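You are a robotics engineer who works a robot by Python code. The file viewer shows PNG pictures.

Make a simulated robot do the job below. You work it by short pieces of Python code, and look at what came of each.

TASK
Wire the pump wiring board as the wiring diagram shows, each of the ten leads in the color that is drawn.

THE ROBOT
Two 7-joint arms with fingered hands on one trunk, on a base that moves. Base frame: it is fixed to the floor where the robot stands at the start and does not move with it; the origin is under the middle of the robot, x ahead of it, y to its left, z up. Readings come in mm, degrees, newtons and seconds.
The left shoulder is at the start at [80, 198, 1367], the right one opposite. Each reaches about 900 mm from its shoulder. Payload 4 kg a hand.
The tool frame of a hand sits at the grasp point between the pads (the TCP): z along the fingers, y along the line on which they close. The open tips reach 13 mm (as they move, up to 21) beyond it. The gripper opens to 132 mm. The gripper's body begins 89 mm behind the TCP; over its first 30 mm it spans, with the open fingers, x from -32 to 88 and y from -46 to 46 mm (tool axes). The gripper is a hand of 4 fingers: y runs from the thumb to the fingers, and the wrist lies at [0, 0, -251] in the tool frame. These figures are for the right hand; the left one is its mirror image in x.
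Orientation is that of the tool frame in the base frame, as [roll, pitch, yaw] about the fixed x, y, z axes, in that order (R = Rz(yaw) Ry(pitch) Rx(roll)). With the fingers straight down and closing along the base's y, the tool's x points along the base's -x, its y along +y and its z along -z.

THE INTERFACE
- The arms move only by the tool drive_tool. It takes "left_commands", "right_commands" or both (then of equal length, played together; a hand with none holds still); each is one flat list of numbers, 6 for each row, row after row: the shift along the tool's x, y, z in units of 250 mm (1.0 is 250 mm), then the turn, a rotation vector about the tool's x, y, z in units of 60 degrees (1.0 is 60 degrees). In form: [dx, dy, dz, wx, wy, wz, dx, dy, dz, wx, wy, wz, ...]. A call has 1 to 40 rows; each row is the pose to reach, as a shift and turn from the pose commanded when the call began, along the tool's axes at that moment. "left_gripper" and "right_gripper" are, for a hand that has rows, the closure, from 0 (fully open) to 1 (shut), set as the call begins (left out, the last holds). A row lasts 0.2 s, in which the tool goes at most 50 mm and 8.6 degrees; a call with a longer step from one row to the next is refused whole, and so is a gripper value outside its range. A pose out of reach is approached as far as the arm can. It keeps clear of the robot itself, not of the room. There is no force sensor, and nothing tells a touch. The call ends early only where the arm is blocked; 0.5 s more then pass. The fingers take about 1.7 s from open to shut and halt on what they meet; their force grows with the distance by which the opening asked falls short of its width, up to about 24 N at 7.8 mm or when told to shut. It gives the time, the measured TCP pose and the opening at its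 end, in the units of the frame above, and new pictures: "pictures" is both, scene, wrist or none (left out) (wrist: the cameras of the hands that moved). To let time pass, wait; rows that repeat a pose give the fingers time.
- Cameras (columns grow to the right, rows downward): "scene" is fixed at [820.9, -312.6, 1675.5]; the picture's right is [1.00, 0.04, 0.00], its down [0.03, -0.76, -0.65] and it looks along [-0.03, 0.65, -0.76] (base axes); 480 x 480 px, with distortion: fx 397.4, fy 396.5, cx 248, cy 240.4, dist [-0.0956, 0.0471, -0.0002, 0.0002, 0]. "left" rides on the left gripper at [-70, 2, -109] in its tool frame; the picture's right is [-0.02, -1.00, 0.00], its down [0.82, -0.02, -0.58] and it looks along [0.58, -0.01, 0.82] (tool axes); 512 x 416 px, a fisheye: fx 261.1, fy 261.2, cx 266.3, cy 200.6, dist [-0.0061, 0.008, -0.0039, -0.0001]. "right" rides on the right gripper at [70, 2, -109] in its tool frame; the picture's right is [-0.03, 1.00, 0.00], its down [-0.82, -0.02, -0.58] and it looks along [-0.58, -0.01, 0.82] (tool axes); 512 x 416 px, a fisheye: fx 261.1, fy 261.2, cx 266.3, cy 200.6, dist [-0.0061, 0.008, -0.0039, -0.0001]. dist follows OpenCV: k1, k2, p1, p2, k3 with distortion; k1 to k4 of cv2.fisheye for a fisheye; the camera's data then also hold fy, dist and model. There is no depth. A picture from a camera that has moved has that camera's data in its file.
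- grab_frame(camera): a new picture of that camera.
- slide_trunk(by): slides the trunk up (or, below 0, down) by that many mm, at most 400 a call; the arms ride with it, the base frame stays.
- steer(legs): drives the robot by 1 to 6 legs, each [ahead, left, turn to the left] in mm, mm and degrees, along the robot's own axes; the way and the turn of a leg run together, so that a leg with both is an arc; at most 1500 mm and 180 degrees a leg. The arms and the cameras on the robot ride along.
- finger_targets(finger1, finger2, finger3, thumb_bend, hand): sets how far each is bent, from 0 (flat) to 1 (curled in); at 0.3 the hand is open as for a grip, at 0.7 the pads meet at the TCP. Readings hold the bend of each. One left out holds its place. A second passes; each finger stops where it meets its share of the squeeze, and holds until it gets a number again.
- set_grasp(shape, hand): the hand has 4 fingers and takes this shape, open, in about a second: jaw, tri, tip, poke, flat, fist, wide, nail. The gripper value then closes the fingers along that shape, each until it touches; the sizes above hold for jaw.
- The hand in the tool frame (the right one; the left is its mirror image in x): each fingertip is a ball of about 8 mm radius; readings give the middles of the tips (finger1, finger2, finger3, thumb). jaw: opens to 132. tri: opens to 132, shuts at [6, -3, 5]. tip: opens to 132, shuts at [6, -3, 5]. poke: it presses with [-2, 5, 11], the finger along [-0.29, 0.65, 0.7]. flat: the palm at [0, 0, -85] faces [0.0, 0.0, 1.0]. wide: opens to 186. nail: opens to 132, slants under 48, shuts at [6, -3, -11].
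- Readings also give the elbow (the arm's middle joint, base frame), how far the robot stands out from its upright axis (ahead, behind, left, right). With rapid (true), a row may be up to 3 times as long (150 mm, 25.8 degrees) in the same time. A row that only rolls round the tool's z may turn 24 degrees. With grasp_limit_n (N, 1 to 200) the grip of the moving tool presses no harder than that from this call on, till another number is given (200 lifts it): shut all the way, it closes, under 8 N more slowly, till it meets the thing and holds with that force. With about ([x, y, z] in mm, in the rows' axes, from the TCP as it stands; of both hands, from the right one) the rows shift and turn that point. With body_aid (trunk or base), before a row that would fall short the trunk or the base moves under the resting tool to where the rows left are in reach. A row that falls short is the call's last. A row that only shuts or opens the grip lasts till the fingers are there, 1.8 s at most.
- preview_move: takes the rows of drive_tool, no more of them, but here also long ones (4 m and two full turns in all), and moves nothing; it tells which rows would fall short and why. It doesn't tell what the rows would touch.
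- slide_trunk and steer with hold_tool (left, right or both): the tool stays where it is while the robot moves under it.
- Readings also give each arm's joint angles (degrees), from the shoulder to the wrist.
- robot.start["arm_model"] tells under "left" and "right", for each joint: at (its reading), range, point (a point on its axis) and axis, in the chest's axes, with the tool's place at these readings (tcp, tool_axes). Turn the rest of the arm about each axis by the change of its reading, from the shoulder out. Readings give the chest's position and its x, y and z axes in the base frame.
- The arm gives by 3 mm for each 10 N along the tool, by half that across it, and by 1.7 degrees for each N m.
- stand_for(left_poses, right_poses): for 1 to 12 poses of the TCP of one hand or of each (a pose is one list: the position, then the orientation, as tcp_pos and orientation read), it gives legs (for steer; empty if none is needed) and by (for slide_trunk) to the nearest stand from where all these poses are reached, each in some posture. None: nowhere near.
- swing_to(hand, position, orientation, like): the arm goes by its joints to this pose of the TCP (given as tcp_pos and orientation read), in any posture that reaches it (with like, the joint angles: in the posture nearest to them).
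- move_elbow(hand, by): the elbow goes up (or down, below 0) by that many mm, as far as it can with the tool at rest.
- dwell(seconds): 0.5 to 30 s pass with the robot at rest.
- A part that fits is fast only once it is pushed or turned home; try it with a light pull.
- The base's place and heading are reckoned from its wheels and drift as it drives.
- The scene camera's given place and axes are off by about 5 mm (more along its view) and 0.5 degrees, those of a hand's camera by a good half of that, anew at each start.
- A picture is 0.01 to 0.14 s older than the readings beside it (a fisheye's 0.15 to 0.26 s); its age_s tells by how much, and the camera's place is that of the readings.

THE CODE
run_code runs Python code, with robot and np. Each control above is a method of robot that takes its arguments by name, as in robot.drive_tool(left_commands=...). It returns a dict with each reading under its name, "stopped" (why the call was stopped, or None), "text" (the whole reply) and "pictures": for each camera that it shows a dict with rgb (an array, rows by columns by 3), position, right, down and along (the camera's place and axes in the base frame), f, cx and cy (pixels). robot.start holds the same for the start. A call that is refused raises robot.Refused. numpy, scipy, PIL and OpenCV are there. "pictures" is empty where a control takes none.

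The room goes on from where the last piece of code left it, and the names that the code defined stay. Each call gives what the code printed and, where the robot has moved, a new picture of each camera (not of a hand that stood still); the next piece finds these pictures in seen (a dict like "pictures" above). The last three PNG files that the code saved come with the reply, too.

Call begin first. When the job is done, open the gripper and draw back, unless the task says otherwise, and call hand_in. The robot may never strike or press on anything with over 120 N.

Request:
begin()

```text
The code runs in /workdir/runs/start0.
time: 0.0
left_tcp_pos: [352.1, 396.8, 985.7]
left_orientation: [180.0, -0.1, -180.0]
left_finger_gap: 131.7
left_shape: jaw
left_bend: [0.3, 0.3, 0.3, 0.3]
left_fingertips: [[-18.4, 73.6, 4.1], [17.5, 73.9, 5.1], [18.3, -73.8, 4.7], [-18.5, -73.9, 4.8]]
left_joint angles: [36.2, -40.3, 87.9, 65.6, 60.8, -148.8, 114.6]
left_elbow: [113.0, 223.1, 1153.3]
right_tcp_pos: [519.0, 71.5, 986.8]
right_orientation: [179.9, 0.0, 179.9]
right_finger_gap: 132.0
right_shape: jaw
right_bend: [0.3, 0.3, 0.3, 0.3]
right_fingertips: [[18.0, 73.8, 6.0], [-18.0, 74.0, 5.2], [-18.6, -74.3, 4.5], [18.2, -73.1, 4.9]]
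right_joint angles: [-31.6, 29.2, 15.6, 73.5, 105.6, 164.1, 47.2]
right_elbow: [268.0, -81.1, 1126.9]
trunk travel left (down, up): [-776.0, 64.0]
robot x, y, heading: [1.3, 4.8, 0.1]
stands out: [579.0, 275.0, 480.0, 289.0]
chest position: [2.7, 1.8, 1366.8]
chest axes: [[1.0, 0.0, -0.0019], [0.0, 1.0, -0.0012], [0.0019, 0.0012, 1.0]]
at 0 s; pictures: scene, right, left
```

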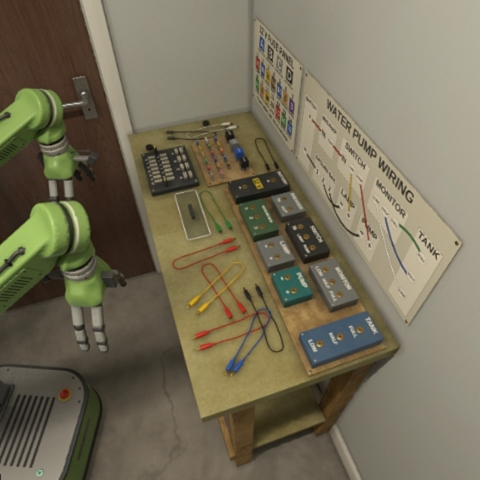

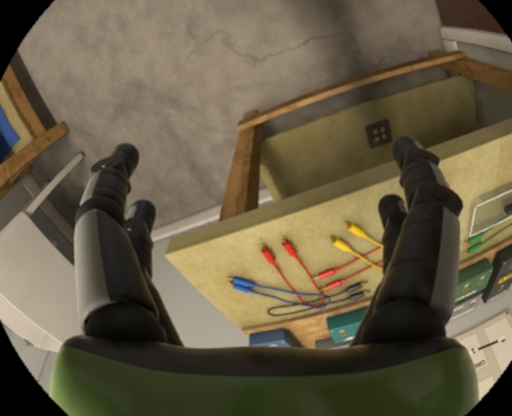

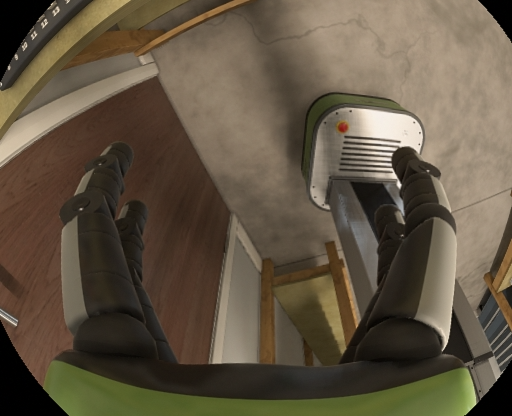

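```python
from PIL import Image
import cv2, json
print(robot.start.keys())
for k,v in robot.start['pictures'].items():
    print(k,{a:(b if a!='rgb' else b.shape) for a,b in v.items()})
print(robot.start['arm_model'])
def up(img,box=None,s=3,name='a.png'):
    im=Image.fromarray(img)
    if box: im=im.crop(box)
    im=im.resize((int(im.width*s),int(im.height*s)),Image.LANCZOS); im.save(name)
sc=robot.start['pictures']['scene']['rgb']
up(sc,(120,100,420,430),4,'a.png')
up(sc,(240,10,480,340),4,'b.png')
```

```text
dict_keys(['stopped', 'text', 'time', 'left_tcp_pos', 'left_orientation', 'left_finger_gap', 'left_shape', 'left_bend', 'left_fingertips', 'left_joint angles', 'left_elbow', 'right_tcp_pos', 'right_orientation', 'right_finger_gap', 'right_shape', 'right_bend', 'right_fingertips', 'right_joint angles', 'right_elbow', 'trunk travel left (down, up)', 'robot x, y, heading', 'stands out', 'chest position', 'chest axes', 'pictures', 'arm_model'])
scene {'position': array([ 820.9, -312.6, 1675.5]), 'right': array([0.999 , 0.0449, 0.    ]), 'down': array([ 0.0342, -0.7611, -0.6477]), 'along': array([-0.0291,  0.6471, -0.7619]), 'f': 397.4, 'cx': 248.0, 'cy': 240.4, 'fy': 396.5, 'dist': array([-0.0956,  0.0471, -0.0002,  0.0002,  0.    ]), 'model': 'radial', 'age_s': 0.117, 'rgb': (480, 480, 3)}
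right {'position': array([ 449.5,   73.2, 1095. ]), 'right': array([2.600e-02, 9.997e-01, 7.000e-04]), 'down': array([ 0.8166, -0.0217,  0.5768]), 'along': array([ 0.5767, -0.0144, -0.8168]), 'f': 261.1, 'cx': 266.3, 'cy': 200.6, 'fy': 261.2, 'dist': array([-0.0061,  0.008 , -0.0039, -0.0001]), 'model': 'fisheye', 'age_s': 0.182, 'rgb': (416, 512, 3)}
left {'position': array([ 420.3,  397.1, 1094.6]), 'right': array([ 2.490e-02, -9.997e-01,  2.000e-04]), 'down': array([-0.816 , -0.0203,  0.5777]), 'along': array([-0.5775, -0.0144, -0.8163]), 'f': 261.1, 'cx': 266.3, 'cy': 200.6, 'fy': 261.2, 'dist': array([-0.0061,  0.008 , -0.0039, -0.0001]), 'model': 'fisheye', 'age_s': 0.248, 'rgb': (416, 512, 3)}
{'left': {'at': [36.17, -40.3, 87.88, 65.57, 60.8, -148.8, 114.61], 'range': [[-107.0, 107.0], [-66.0, 124.0], [-26.0, 95.0], [2.0, 147.0], [-164.0, 164.0], [-164.0, 164.0], [-172.0, 172.0]], 'point': [[77.2, 195.8, 100.6], [77.4, 195.9, 0.5], [-10.1, 132.0, -127.8], [109.8, 219.6, -214.1], [193.7, 280.9, -208.6], [347.5, 393.4, -126.6], [347.8, 393.6, -196.6]], 'axis': [[-0.0019, -0.0012, 1.0], [0.5902, -0.8072, 0.0002], [0.5902, -0.8072, 0.0002], [0.5902, -0.8072, 0.0002], [-0.7414, -0.5422, -0.3953], [-0.3628, -0.7885, 0.4967], [-0.0034, -0.0029, 1.0]], 'slides': [False, False, False, False, False, False, False], 'tcp': [348.4, 394.2, -378.0], 'tool_axes': [[-1.0, 0.0006, -0.0034], [0.0006, 1.0, 0.0029], [0.0034, 0.0029, -1.0]]}, 'right': {'at': [-31.58, 29.18, 15.56, 73.46, 105.63, 164.11, 47.18], 'range': [[-107.0, 107.0], [-66.0, 124.0], [-26.0, 95.0], [2.0, 147.0], [-164.0, 164.0], [-164.0, 164.0], [-172.0, 172.0]], 'point': [[77.2, -199.3, 100.1], [77.4, -199.1, 0.1], [147.4, -156.1, -146.4], [270.1, -80.6, -240.0], [357.9, -26.7, -225.3], [513.5, 69.0, -126.8], [513.7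, 69.1, -196.8]], 'axis': [[0.0019, 0.0012, -1.0], [0.5237, -0.8519, 0.0], [0.5237, -0.8519, 0.0], [0.5237, -0.8519, 0.0], [0.7498, 0.461, 0.4747], [0.59, 0.6366, -0.4966], [0.0032, 0.0027, -1.0]], 'slides': [False, False, False, False, False, False, False], 'tcp': [514.3, 69.6, -378.2], 'tool_axes': [[-1.0, -0.0002, -0.0032], [-0.0002, 1.0, 0.0027], [0.0032, 0.0027, -1.0]]}}
at 0 s; pictures: a.png, b.png
```

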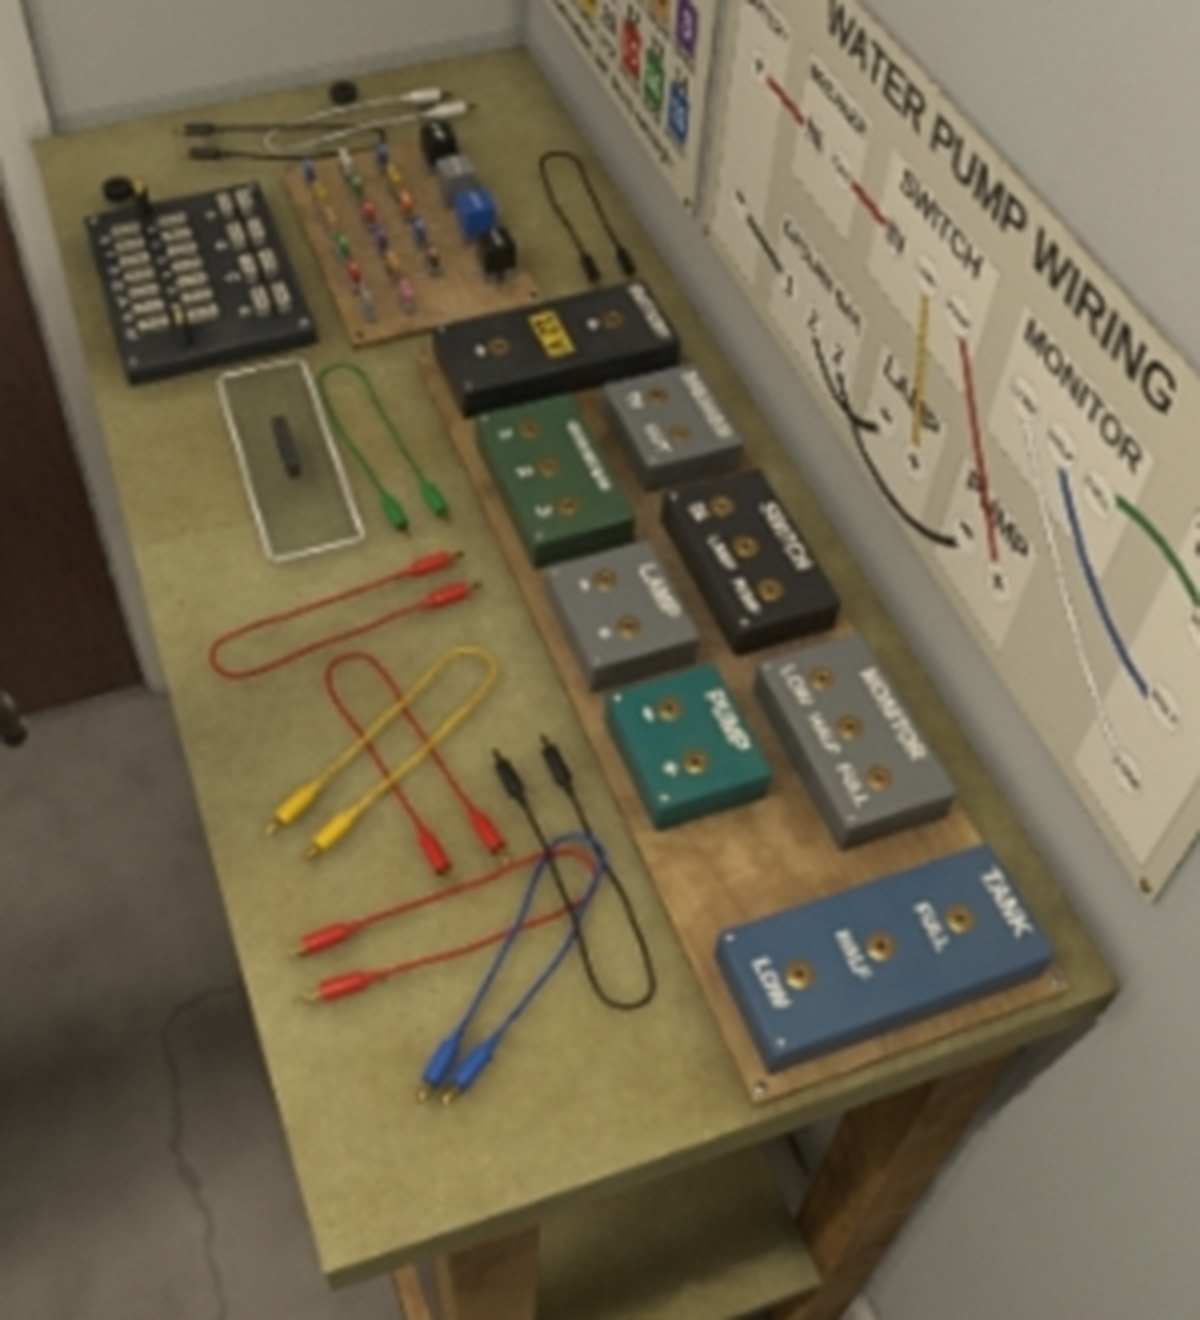

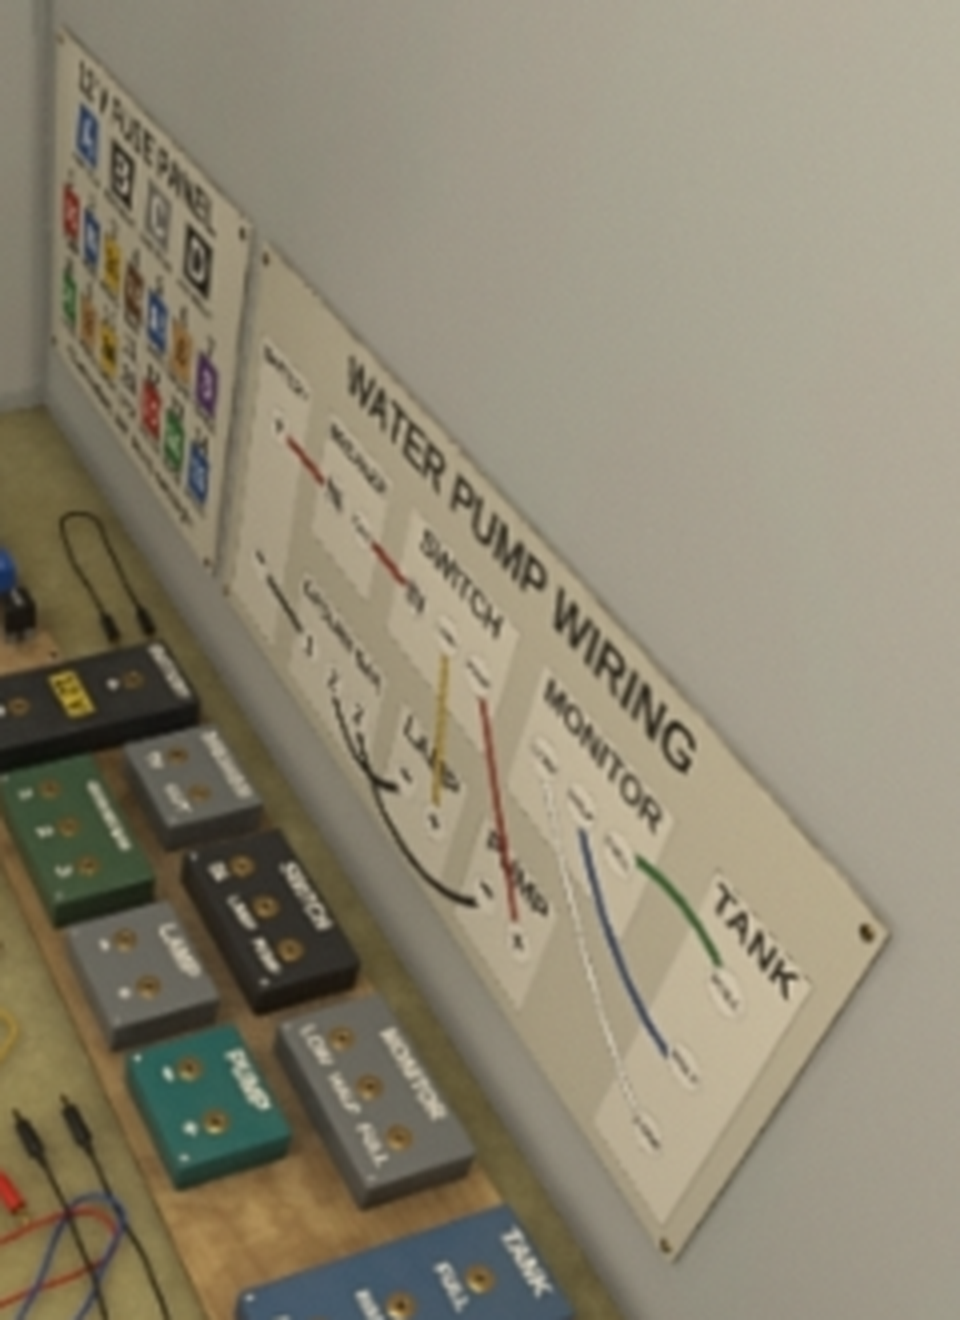

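```python
from scipy.spatial.transform import Rotation as Rot
np.set_printoptions(precision=2,suppress=True,linewidth=160)
def camR(c): return np.array([c['right'],c['down'],c['along']]).T
def camK(c): return np.array([[c['f'],0,c['cx']],[0,c['fy'],c['cy']],[0,0,1.]])
def ray(c,uv):
    p=np.array(uv,float).reshape(-1,1,2)
    if c['model']=='fisheye': n=cv2.fisheye.undistortPoints(p,camK(c),np.array(c['dist'],float))
    else: n=cv2.undistortPoints(p,camK(c),np.array(c['dist'],float))
    n=n.reshape(-1,2); d=np.c_[n,np.ones(len(n))]@camR(c).T
    d/=np.linalg.norm(d,axis=1)[:,None]
    return d[0] if np.ndim(uv)==1 else d
def proj(c,P):
    Q=(np.array(P,float).reshape(-1,3)-c['position'])@camR(c)
    if c['model']=='fisheye':
        r=np.hypot(Q[:,0],Q[:,1])+1e-9; th=np.arctan2(r,Q[:,2]); k=c['dist']
        td=th*(1+k[0]*th**2+k[1]*th**4+k[2]*th**6+k[3]*th**8)
        uv=np.c_[c['f']*td*Q[:,0]/r+c['cx'],c['fy']*td*Q[:,1]/r+c['cy']]
    else:
        uv=cv2.projectPoints(Q.reshape(-1,1,3),np.zeros(3),np.zeros(3),camK(c),np.array(c['dist'],float))[0].reshape(-1,2)
    return uv[0] if np.ndim(P)==1 else uv
def onz(c,uv,z):
    d=ray(c,uv); p=np.array(c['position'])
    if d.ndim==1: return p+d*(z-p[2])/d[2]
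    return p+d*((z-p[2])/d[:,2])[:,None]
def tri(obs):
    A=np.zeros((3,3));b=np.zeros(3)
    for c,uv in obs:
        d=ray(c,uv);M=np.eye(3)-np.outer(d,d);A+=M;b+=M@c['position']
    P=np.linalg.solve(A,b)
    return P,[np.round(proj(c,P)-np.array(uv),1) for c,uv in obs]
S0=robot.start['pictures']['scene'];R0=robot.start['pictures']['right']
print(tri([(S0,(202,419)),(R0,(166,254))]))
print(tri([(S0,(201,334)),(R0,(289,247))]))
print(tri([(S0,(205,346)),(R0,(268,254))]))
print(tri([(S0,(194,301)),(R0,(355,230))]))
print(tri([(S0,(310,374)),(R0,(243,330))]))
up(R0['rgb'],(150,140,512,370),3.5,'a.png')
```

```text
(array([718.37, -82.9 , 844.93]), [array([ 0.3, -0.3]), array([-0.4, -0.2])])
(array([695.11,  98.33, 855.07]), [array([-0.3,  0.7]), array([1.2, 0.7])])
(array([707.49,  70.07, 854.86]), [array([-0.2,  0.5]), array([0.8, 0.5])])
(array([668.46, 183.53, 856.06]), [array([-0.2,  0.9]), array([1.6, 0.7])])
(array([937.62,  15.27, 854.15]), [array([-0.3,  0.7]), array([0.7, 0.4])])
at 0 s; pictures: a.png
```

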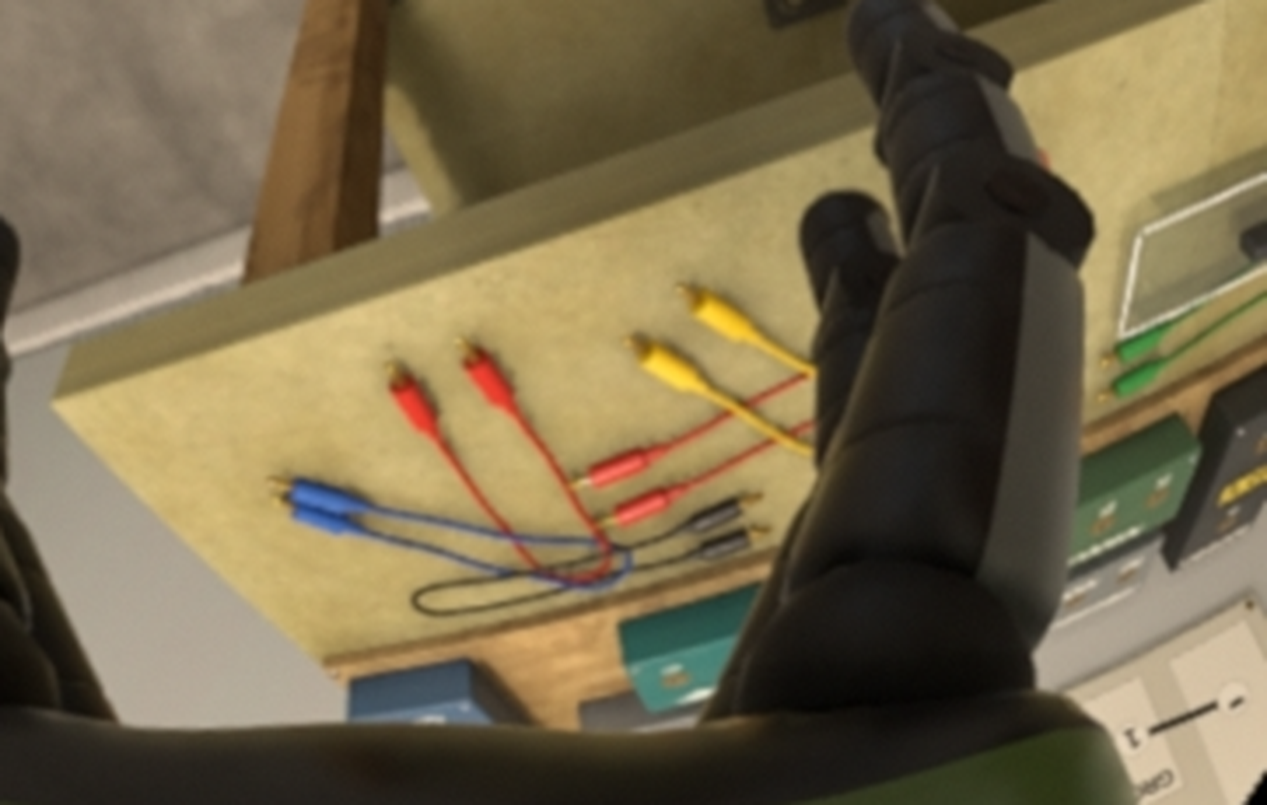

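```python
ZT=848
for uv in [(202,419),(128,135),(399,346),(251,111)]: print(uv,onz(S0,uv,ZT))
def ortho(c,x0,x1,y0,y1,z,s=1.0,grid=50,T=None):
    # image: right = -y, up = +x  (as the robot sees it)
    W=int((y1-y0)*s);H=int((x1-x0)*s)
    u,v=np.meshgrid(np.arange(W),np.arange(H))
    P=np.stack([x1-v/s,y1-u/s,np.full(u.shape,z,float)],-1).reshape(-1,3)
    if T is not None: P=T(P)
    uv=proj(c,P).astype(np.float32).reshape(H,W,2)
    im=cv2.remap(c['rgb'],uv[...,0],uv[...,1],cv2.INTER_CUBIC)
    if grid:
        for x in np.arange(np.ceil(x0/grid)*grid,x1+1,grid):
            r=int((x1-x)*s);cv2.line(im,(0,r),(12,r),(255,255,255),1);cv2.putText(im,str(int(x)),(14,r+4),0,0.4,(255,255,255),1)
            for y in np.arange(np.ceil(y0/grid)*grid,y1+1,grid):
                cv2.drawMarker(im,(int((y1-y)*s),r),(255,255,255),cv2.MARKER_CROSS,5,1)
        for y in np.arange(np.ceil(y0/grid)*grid,y1+1,grid):
            q=int((y1-y)*s);cv2.line(im,(q,0),(q,12),(255,255,255),1);cv2.putText(im,str(int(y)),(q-12,24),0,0.4,(255,255,255),1)
    return im
Image.fromarray(ortho(S0,300,1200,-150,1200,ZT+5,1.1,100)).save('a.png')
```

```text
(202, 419) [718.3 -84.4 848. ]
(128, 135) [335.41 869.26 848.  ]
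(399, 346) [1144.81   91.39  848.  ]
(251, 111) [ 771.45 1042.64  848.  ]
at 0 s; pictures: a.png
```

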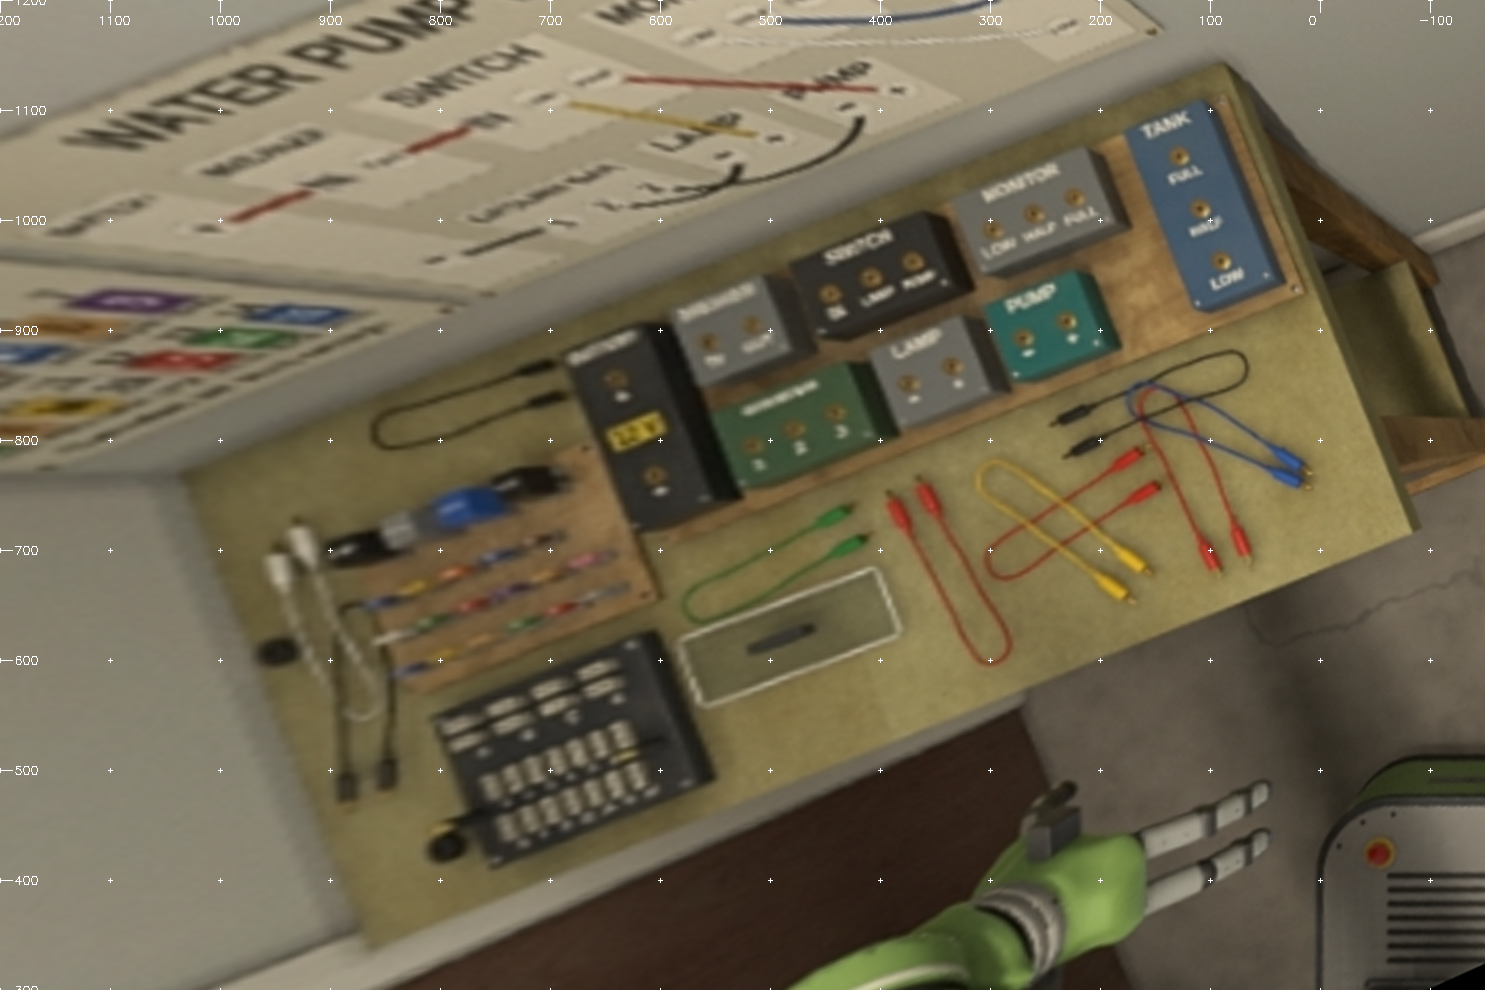

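```python
import time
AM=robot.start['arm_model']
ST=robot.start
def rpy2R(o): return Rot.from_euler('xyz',o,degrees=True).as_matrix()
def R2rpy(R): return Rot.from_matrix(R).as_euler('xyz',degrees=True)
def rv(v): return Rot.from_rotvec(np.array(v,float)).as_matrix()
def fk_chest(h,q,allp=False):
    m=AM[h];R=np.eye(3);t=np.zeros(3);pts=[];axs=[]
    for i in range(7):
        a=np.array(m['axis'][i]);a=a/np.linalg.norm(a);p=np.array(m['point'][i])
        pts.append(R@p+t);axs.append(R@a)
        Ri=rv(a*np.radians(q[i]-m['at'][i]));ti=p-Ri@p
        t=R@ti+t;R=R@Ri
    P=R@np.array(m['tcp'])+t;Rt=R@np.array(m['tool_axes']).T
    return (P,Rt,np.array(pts),np.array(axs)) if allp else (P,Rt)
print(fk_chest('right',ST['right_joint angles']))
print(fk_chest('right',[0]*7,True))
print(fk_chest('left',[0]*7,True))
print(robot.start['text'])
print([m for m in dir(robot) if not m.startswith('_')])
```

```text
(array([ 514.63,   69.83, -377.52]), array([[-1.  , -0.  ,  0.01],
       [-0.  ,  1.  ,  0.  ],
       [-0.01,  0.  , -1.  ]]))
(array([  79.22, -198.07, -892.44]), array([[ 0.,  1.,  0.],
       [ 1., -0.,  0.],
       [ 0.,  0., -1.]]), array([[  77.2 , -199.3 ,  100.1 ],
       [  77.44, -199.12,    0.1 ],
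       [  77.68, -198.95, -167.86],
       [ 114.07, -198.69, -335.77],
       [  78.31, -198.64, -433.5 ],
       [  78.72, -198.41, -641.03],
       [  78.82, -198.25, -711.03]]), array([[ 0.  ,  0.  , -1.  ],
       [ 0.  , -1.  , -0.  ],
       [ 0.  , -1.  , -0.  ],
       [ 0.  , -1.  , -0.  ],
       [ 0.  ,  0.  , -1.  ],
       [ 0.  , -0.87, -0.5 ],
       [ 0.  ,  0.  , -1.  ]]))
(array([  79.31,  197.01, -891.82]), array([[-0.,  1.,  0.],
       [ 1.,  0.,  0.],
       [ 0.,  0., -1.]]), array([[  77.2 ,  195.8 ,  100.6 ],
       [  77.39,  195.9 ,    0.5 ],
       [  77.68,  196.18, -167.43],
       [ 114.08,  196.34, -335.28],
       [  78.25,  196.41, -432.97],
       [  78.68,  196.67, -640.41],
       [  78.88,  196.78, -710.41]]), array([[-0.  , -0.  ,  1.  ],
       [ 0.  , -1.  , -0.  ],
       [ 0.  , -1.  , -0.  ],
       [ 0.  , -1.  , -0.  ],
       [-0.  , -0.  ,  1.  ],
       [-0.  , -0.87,  0.5 ],
       [-0.  , -0.  ,  1.  ]]))
time: 0.0
left_tcp_pos: [352.1, 396.8, 985.7]
left_orientation: [180.0, -0.1, -180.0]
left_finger_gap: 131.7
left_shape: jaw
left_bend: [0.3, 0.3, 0.3, 0.3]
left_fingertips: [[-18.4, 73.6, 4.1], [17.5, 73.9, 5.1], [18.3, -73.8, 4.7], [-18.5, -73.9, 4.8]]
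left_joint angles: [36.2, -40.3, 87.9, 65.6, 60.8, -148.8, 114.6]
left_elbow: [113.0, 223.1, 1153.3]
right_tcp_pos: [519.0, 71.5, 986.8]
right_orientation: [179.9, 0.0, 179.9]
right_finger_gap: 132.0
right_shape: jaw
right_bend: [0.3, 0.3, 0.3, 0.3]
right_fingertips: [[18.0, 73.8, 6.0], [-18.0, 74.0, 5.2], [-18.6, -74.3, 4.5], [18.2, -73.1, 4.9]]
right_joint angles: [-31.6, 29.2, 15.6, 73.5, 105.6, 164.1, 47.2]
right_elbow: [268.0, -81.1, 1126.9]
trunk travel left (down, up): [-776.0, 64.0]
robot x, y, heading: [1.3, 4.8, 0.1]
stands out: [579.0, 275.0, 480.0, 289.0]
chest position: [2.7, 1.8, 1366.8]
chest axes: [[1.0, 0.0, -0.0019], [0.0, 1.0, -0.0012], [0.0019, 0.0012, 1.0]]
['Refused', 'start']
at 0 s; pictures: none, as the robot has not moved
```

```python
TH=np.radians(22.0);C0=np.array([718.3,-84.4,0.]);RT=rv([0,0,TH])
def b2t(P): return (np.array(P,float)-C0)@RT
def t2b(P): return np.array(P,float)@RT.T+C0
def camT(c):
    d=dict(c);d['position']=b2t(c['position'])
    for k in('right','down','along'): d[k]=np.array(c[k])@RT
    return d
ST=robot.start;CMD={}
def upd(r):
    global ST
    if 'left_tcp_pos' in r: ST=r
    if r.get('stopped'): print('STOPPED:',r['stopped'])
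    return r
def pose(h): return b2t(ST[h+'_tcp_pos']),RT.T@rpy2R(ST[h+'_orientation'])
def resync(h=None):
    for k in ([h] if h else ['left','right']): CMD[k]=pose(k)
def grab(cam):
    r=robot.grab_frame(camera=cam);return camT(r['pictures'][cam])
r=upd(robot.slide_trunk(by=60))
r=upd(robot.steer(legs=[[0,0,21.9],[200,0,0]]))
resync();print(r['text'])
print(b2t(ST['chest position']),pose('left'),pose('right'))
```

```text
time: 4.1
left_tcp_pos: [368.6, 570.8, 1045.9]
left_orientation: [179.9, -0.3, -158.4]
left_finger_gap: 131.7
left_shape: jaw
left_bend: [0.3, 0.3, 0.3, 0.3]
left_fingertips: [[-18.4, 73.6, 4.1], [17.5, 73.9, 5.1], [18.3, -73.8, 4.7], [-18.5, -73.9, 4.8]]
left_joint angles: [36.5, -41.6, 90.0, 64.9, 61.0, -148.9, 114.4]
left_elbow: [206.3, 315.6, 1212.2]
right_tcp_pos: [641.3, 329.4, 1043.8]
right_orientation: [180.0, -0.4, -158.5]
right_finger_gap: 132.0
right_shape: jaw
right_bend: [0.3, 0.3, 0.3, 0.3]
right_fingertips: [[18.0, 73.8, 6.0], [-18.0, 74.0, 5.2], [-18.6, -74.3, 4.5], [18.2, -73.1, 4.9]]
right_joint angles: [-31.8, 26.9, 20.4, 71.0, 105.1, 164.6, 46.8]
right_elbow: [466.1, 100.2, 1187.0]
trunk travel left (down, up): [-833.0, 7.0]
robot x, y, heading: [186.0, 70.5, 21.3]
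stands out: [584.0, 275.0, 480.0, 289.0]
chest position: [193.0, 76.8, 1423.4]
chest axes: [[0.9303, 0.3666, -0.0075], [-0.3666, 0.9304, -0.0013], [0.0065, 0.004, 1.0]]
[-426.66  346.24 1423.4 ] (array([ -78.79,  738.49, 1045.9 ]), array([[-1.  ,  0.01, -0.01],
       [ 0.01,  1.  ,  0.  ],
       [ 0.01,  0.  , -1.  ]])) (array([  83.62,  412.51, 1043.8 ]), array([[-1.  ,  0.01, -0.01],
       [ 0.01,  1.  ,  0.  ],
       [ 0.01,  0.  , -1.  ]]))
at 4 s; pictures: scene, right, left
```

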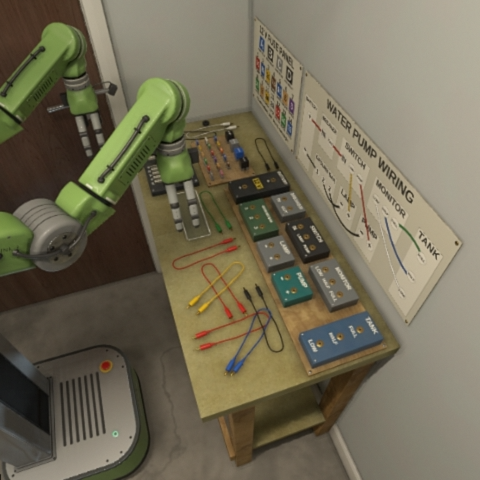

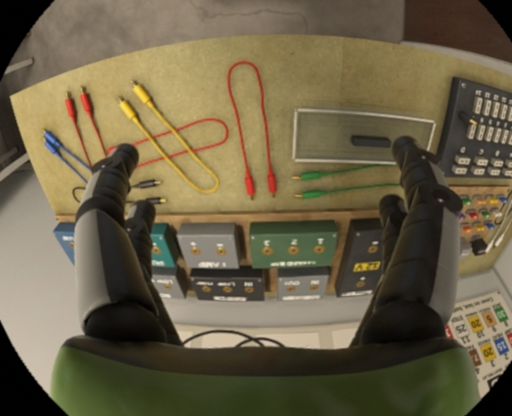

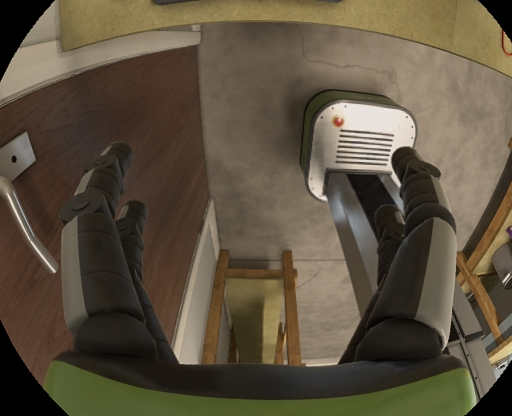

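```python
def Rtool(z,x):
    z=np.array(z,float);z/=np.linalg.norm(z);x=np.array(x,float);x=x-z*(x@z);x/=np.linalg.norm(x)
    return np.array([x,np.cross(z,x),z]).T
def path(P0,R0,P1,R1,step=40,ang=7.5,about=None):
    w=Rot.from_matrix(R0.T@R1).as_rotvec()
    n=max(1,int(np.ceil(max(np.linalg.norm(P1-P0)/step,np.degrees(np.linalg.norm(w))/ang))))
    return [(P0+(P1-P0)*k/n,R0@rv(w*k/n)) for k in range(1,n+1)]
def rows(h,poses):
    P0,R0=CMD[h];out=[]
    for P,R in poses:
        out+=list(R0.T@(P-P0)/250)+list(Rot.from_matrix(R0.T@R).as_rotvec()/np.radians(60))
    return [float(v) for v in out]
def err(h):
    P,R=pose(h);return P-CMD[h][0],np.degrees(Rot.from_matrix(R@CMD[h][1].T).as_rotvec())
def run(h,poses,grip=None,lim=None,quiet=False):
    ok=True
    while poses and ok:
        ch=poses[:40];poses=poses[40:]
        # keep rotation vectors under 170 deg
        for i,(P,R) in enumerate(ch):
            if np.linalg.norm(Rot.from_matrix(CMD[h][1].T@R).as_rotvec())>np.radians(150):
                poses=ch[i:]+poses;ch=ch[:i];break
        kw={h+'_commands':rows(h,ch)}
        if grip is not None: kw[h+'_gripper']=float(grip)
        if lim is not None: kw['grasp_limit_n']=lim
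        r=upd(robot.drive_tool(**kw));CMD[h]=ch[-1]
        e,a=err(h)
        if r.get('stopped') or np.linalg.norm(e)>8 or np.linalg.norm(a)>4:
            print('!! short',h,e,a);print(r['text'][:600]);ok=False;resync(h)
    if not quiet: print(h,'at',pose(h)[0],'err',*err(h),'gap',ST[h+'_finger_gap'],'q',ST[h+'_joint angles'])
    return ok
def move(h,P=None,R=None,d=None,step=40,ang=7.5,grip=None,lim=None,hold=0,quiet=False):
    P0,R0=CMD[h]
    P1=P0 if P is None else np.array(P,float)
    if d is not None: P1=P1+np.array(d,float)
    R1=R0 if R is None else R
    ps=path(P0,R0,P1,R1,step,ang);ps+=[ps[-1]]*hold
    return run(h,ps,grip,lim,quiet)
def prev(h,P,R):
    r=robot.preview_move(**{h+'_commands':rows(h,path(*CMD[h],np.array(P,float),R))[:240]});return r['text']
def show(c,name='a.png',box=None,s=2,rot=0,pts=None):
    im=Image.fromarray(c['rgb'])
    if box is None: box=(0,0,im.width,im.height)
    box=tuple(int(round(b)) for b in box)
    im=im.crop(box);im=np.array(im.resize((int(im.width*s),int(im.height*s)),Image.BICUBIC))
    if pts is not None:
        for p in np.atleast_2d(pts):
            uv=proj(c,p) if len(p)==3 else p
            cv2.drawMarker(im,(int((uv[0]-box[0]+.5)*s),int((uv[1]-box[1]+.5)*s)),(255,0,255),cv2.MARKER_CROSS,9,1)
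    im=Image.fromarray(im)
    if rot: im=im.rotate(rot,expand=True)
    if name: im.save(name)
    return im
Rv=Rtool([0.75,0,-0.66],[-1,0,0])
print(prev('right',[170,340,1080],Rv))
move('right',[170,340,1080],Rv)
cD=grab('right');show(cD,'a.png',s=2.5,rot=180)
```

```text
every row is in reach
right fingertips at the last pose, as now bent (base frame): [[710.0, 357.0, 1067.0], [732.0, 366.0, 1094.0], [787.0, 229.0, 1094.0], [766.0, 220.0, 1067.0]]
right at [ 164.91  339.55 1084.  ] err [-5.09 -0.45  4.  ] [-0.13 -0.25  0.25] gap 132.0 q [-30.4, 10.5, 5.5, 108.2, 128.7, 95.9, 85.4]
at 6 s; pictures: scene, right, left, a.png
```

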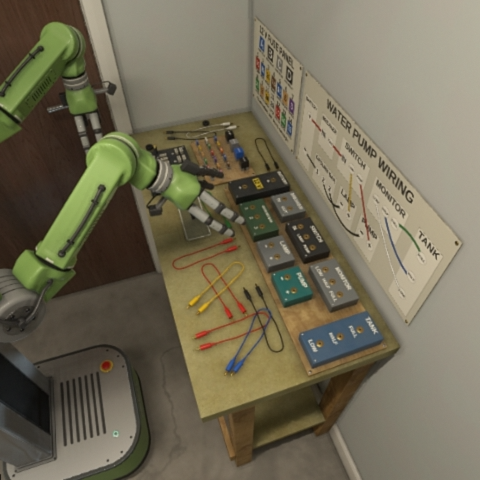

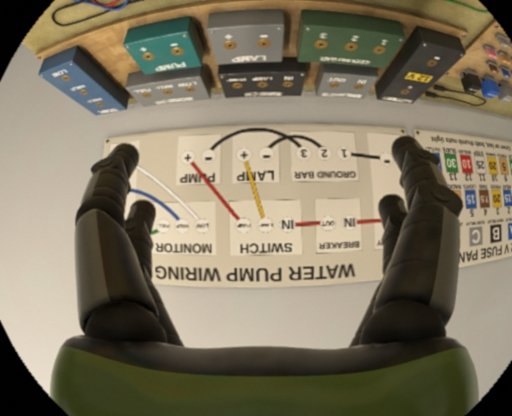

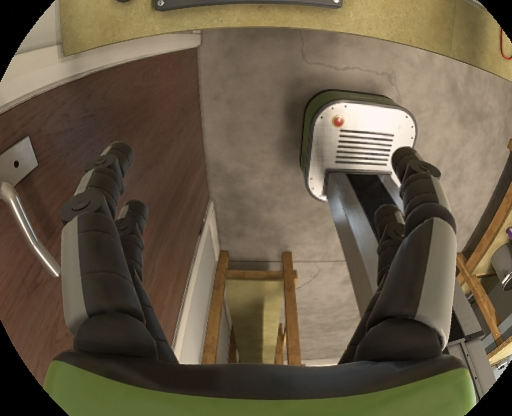

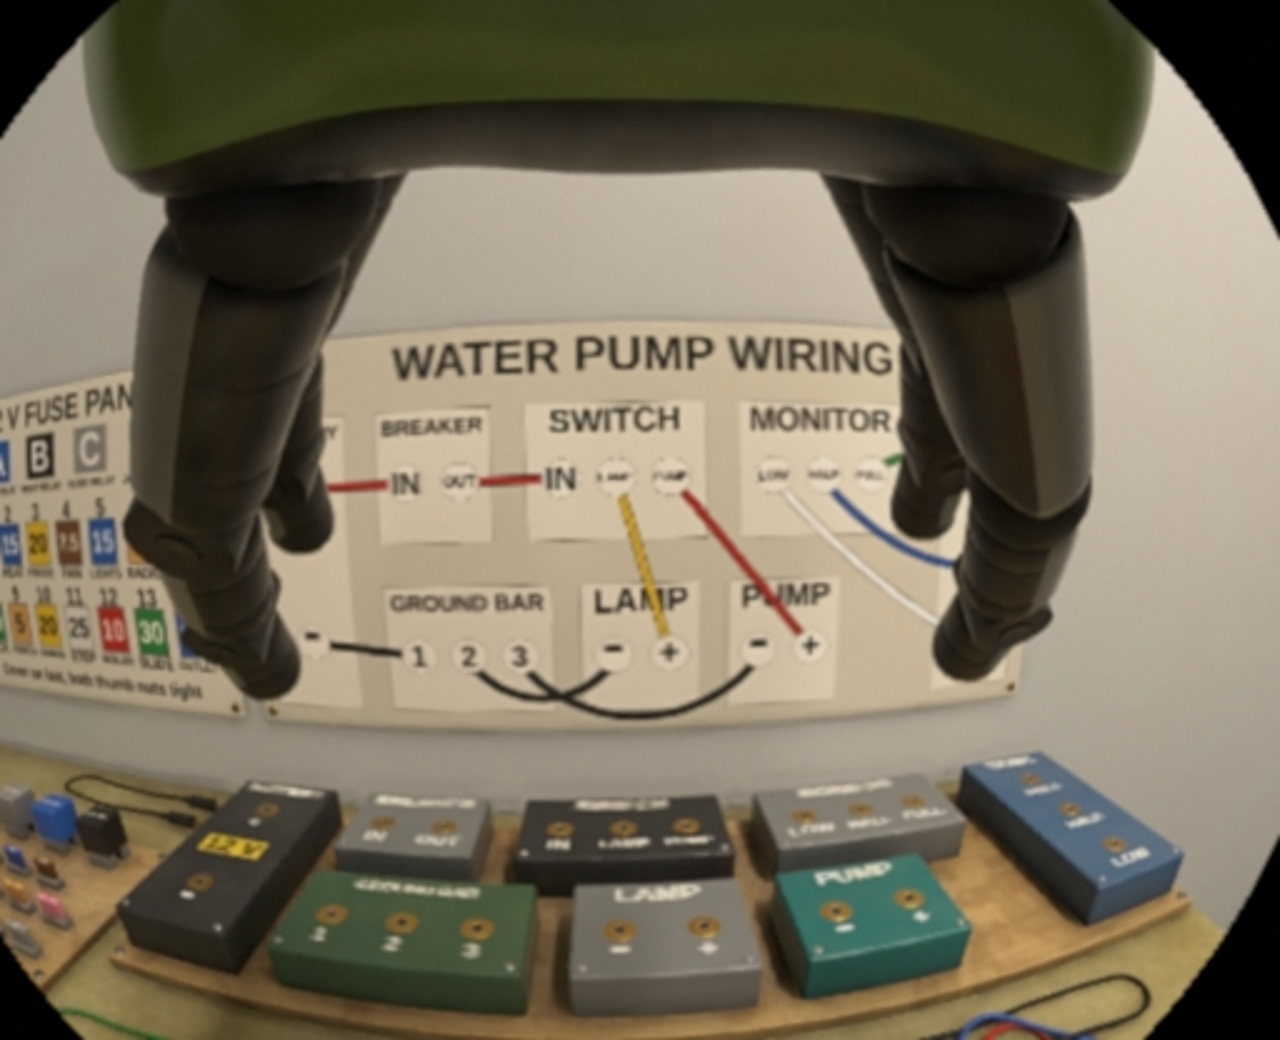

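```python
resync()
def grip(h,g,lim=None,n=1):
    return run(h,[CMD[h]]*n,grip=g,lim=lim,quiet=True)
ims=[]
for sh in ['tip','tri','nail']:
    upd(robot.set_grasp(shape=sh,hand='right'))
    row=[]
    for g in [0.75,0.92]:
        grip('right',g)
        print(sh,g,ST['right_finger_gap'],ST['right_bend'],ST['right_fingertips'])
    c=grab('right');s=grab('scene')
    ims.append(np.hstack([c['rgb'],np.array(show(s,None,(140,150,270,254),4))[:416]]))
Image.fromarray(np.vstack(ims)).save('a.png')
```

```text
tip 0.75 32.8 [0.6, 0.6, 0.6, 0.6] [[18.2, 24.5, 4.9], [-18.2, 24.5, 5.4], [-17.5, -25.2, 5.0], [16.6, -24.5, 4.8]]
tip 0.92 8.8 [0.7, 0.69, 0.69, 0.67] [[17.7, 10.5, 4.1], [-18.5, 10.1, 5.1], [-17.9, -9.9, 5.1], [17.6, -11.4, 5.3]]
tri 0.75 32.4 [0.6, 0.61, 0.61, 0.6] [[17.7, 25.0, 5.1], [-18.0, 24.0, 5.1], [-18.0, -23.8, 4.8], [18.2, -24.3, 4.8]]
tri 0.92 10.3 [0.67, 0.67, 0.67, 0.67] [[18.2, 12.3, 5.0], [-18.7, 12.6, 4.3], [-17.9, -13.3, 5.2], [18.2, -13.4, 5.1]]
nail 0.75 32.5 [0.66, 0.66, 0.66, 0.5] [[18.2, 22.8, -11.2], [-17.7, 23.0, -11.1], [-17.9, -22.6, -10.4], [17.5, -25.5, -9.4]]
nail 0.92 9.7 [0.72, 0.73, 0.73, 0.57] [[17.1, 12.6, -11.0], [-18.2, 12.3, -10.9], [-18.7, -12.0, -11.3], [17.9, -12.5, -10.1]]
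at 21 s; pictures: scene, right, a.png
```

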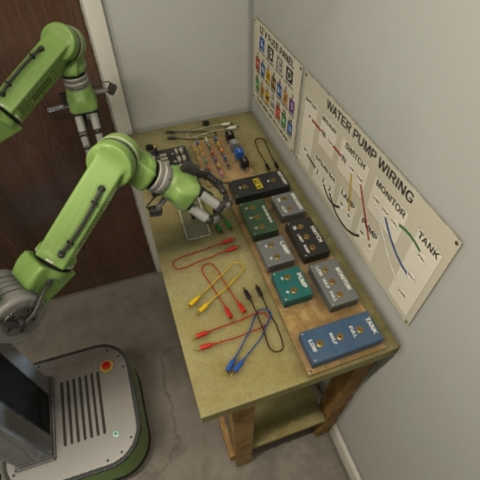

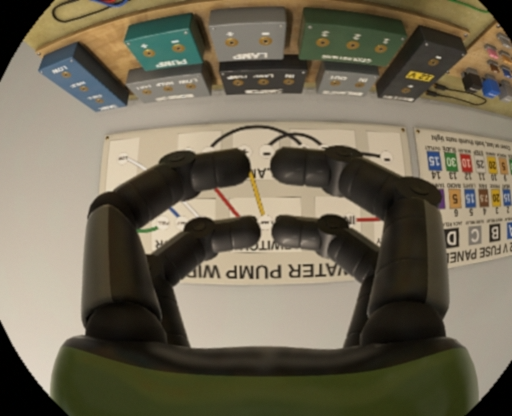

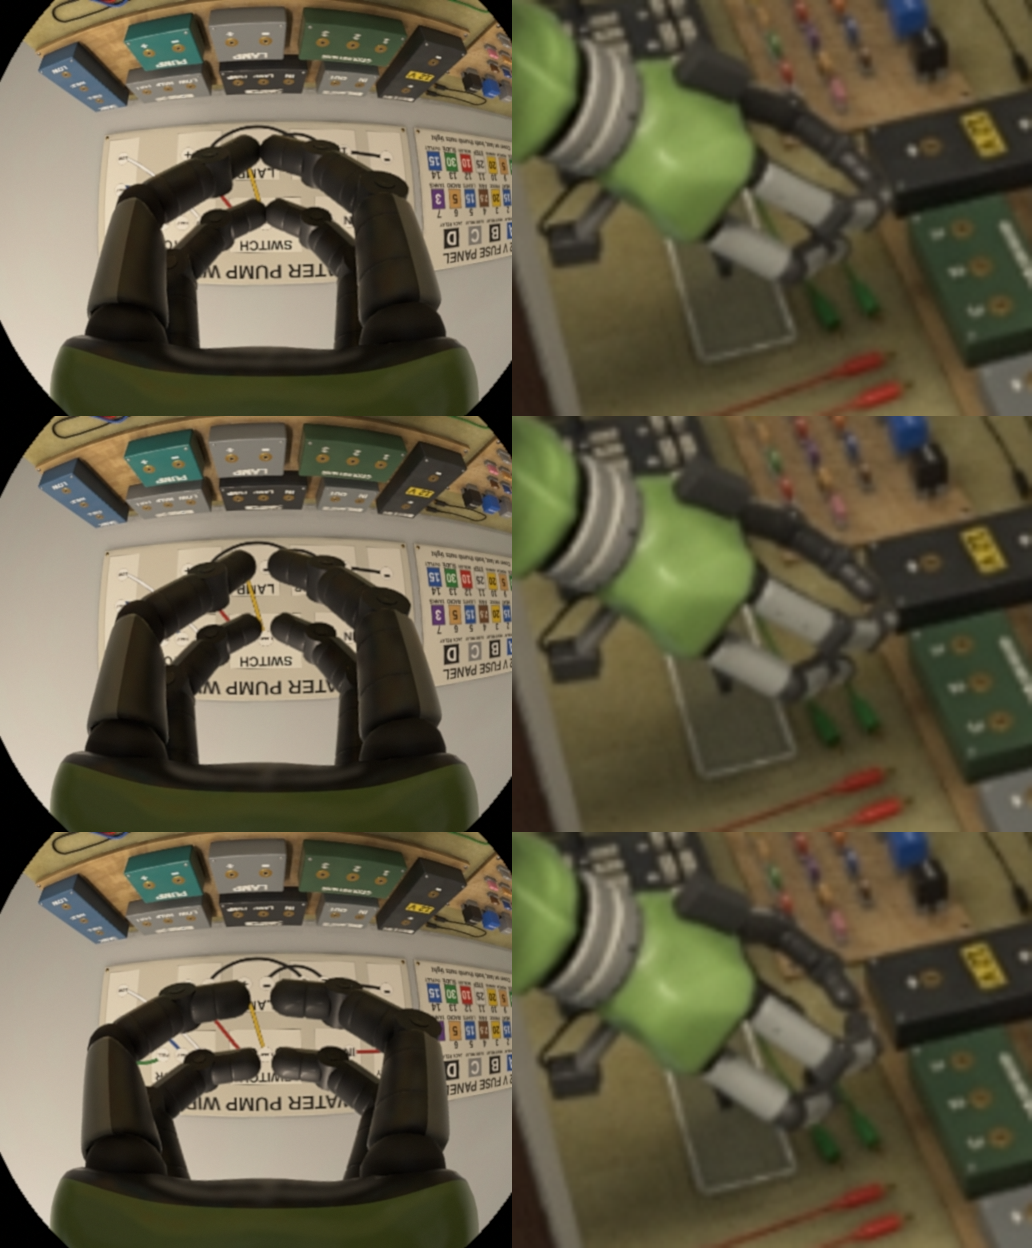

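```python
upd(robot.set_grasp(shape='jaw',hand='right'))
def ft(h,**k):
    r=upd(robot.finger_targets(hand=h,**k));print(k,ST[h+'_finger_gap'],ST[h+'_bend'],ST[h+'_fingertips']);return r
ims=[]
def snap():
    c=grab('right');s=grab('scene')
    ims.append(np.hstack([c['rgb'],np.array(show(s,None,(140,150,270,254),4))[:416]]))
ft('right',finger1=0.0,finger2=0.15,finger3=0.15,thumb_bend=0.0);snap()
ft('right',finger1=0.8,finger2=0.6,finger3=0.6,thumb_bend=0.3)
ft('right',finger1=0.9)
r=ft('right',finger1=1.0);snap()
ft('right',thumb_bend=0.8)
r=ft('right',thumb_bend=1.0);snap()
print(r['text'])
Image.fromarray(np.vstack(ims)).save('a.png')
```

```text
{'finger1': 0.0, 'finger2': 0.15, 'finger3': 0.15, 'thumb_bend': 0.0} 186.0 [0.01, 0.15, 0.15, 0.0] [[17.9, 103.1, -13.7], [-18.1, 88.6, -2.4], [-18.5, -89.4, -1.9], [17.6, -98.7, -10.2]]
{'finger1': 0.8, 'finger2': 0.6, 'finger3': 0.6, 'thumb_bend': 0.3} 118.2 [0.38, 0.47, 0.47, 0.31] [[17.9, 58.2, 11.3], [-17.7, 44.7, 11.5], [-18.2, -43.9, 10.5], [17.7, -73.5, 5.7]]
{'finger1': 0.9} 70.9 [0.69, 0.6, 0.6, 0.32] [[17.8, 7.8, 5.9], [-18.3, 25.8, 5.7], [-17.6, -25.3, 5.4], [17.5, -77.1, 3.9]]
{'finger1': 1.0} 46.5 [0.87, 0.6, 0.6, 0.32] [[18.6, -20.2, -18.5], [-17.8, 23.6, 5.9], [-17.9, -24.1, 5.8], [17.3, -77.8, 3.7]]
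{'thumb_bend': 0.8} 21.5 [0.93, 0.6, 0.6, 0.73] [[18.0, -15.1, -33.6], [-17.8, 23.6, 5.9], [-17.9, -24.1, 5.8], [18.4, -2.2, 0.2]]
{'thumb_bend': 1.0} 26.8 [0.97, 0.6, 0.6, 0.85] [[17.7, -15.6, -43.5], [-17.8, 23.6, 5.9], [-17.9, -24.1, 5.8], [18.7, 14.1, -13.3]]
time: 29.1
left_tcp_pos: [365.0, 569.3, 1046.8]
left_orientation: [180.0, -0.1, -158.4]
left_finger_gap: 131.7
left_shape: jaw
left_bend: [0.3, 0.3, 0.3, 0.3]
left_fingertips: [[-18.4, 73.6, 4.1], [17.5, 73.9, 5.1], [18.3, -73.8, 4.7], [-18.5, -73.9, 4.8]]
left_joint angles: [36.2, -40.8, 89.7, 64.2, 60.8, -148.8, 114.6]
left_elbow: [206.0, 318.9, 1214.0]
right_tcp_pos: [743.5, 290.9, 1082.8]
right_orientation: [-179.6, 48.9, -157.5]
right_finger_gap: 26.8
right_shape: fingers
right_bend: [0.97, 0.6, 0.6, 0.85]
right_fingertips: [[17.7, -15.6, -43.5], [-17.8, 23.6, 5.9], [-17.9, -24.1, 5.8], [18.7, 14.1, -13.3]]
right_joint angles: [-30.3, 10.3, 5.6, 108.4, 128.6, 96.0, 85.3]
right_elbow: [397.6, 2.5, 1106.5]
trunk travel left (down, up): [-833.0, 7.0]
robot x, y, heading: [186.0, 70.5, 21.3]
stands out: [633.0, 275.0, 480.0, 289.0]
chest position: [184.7, 72.8, 1423.2]
chest axes: [[0.9304, 0.3666, -0.0016], [-0.3666, 0.9304, -0.0009], [0.0011, 0.0014, 1.0]]
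at 29 s; pictures: scene, right, a.png
```

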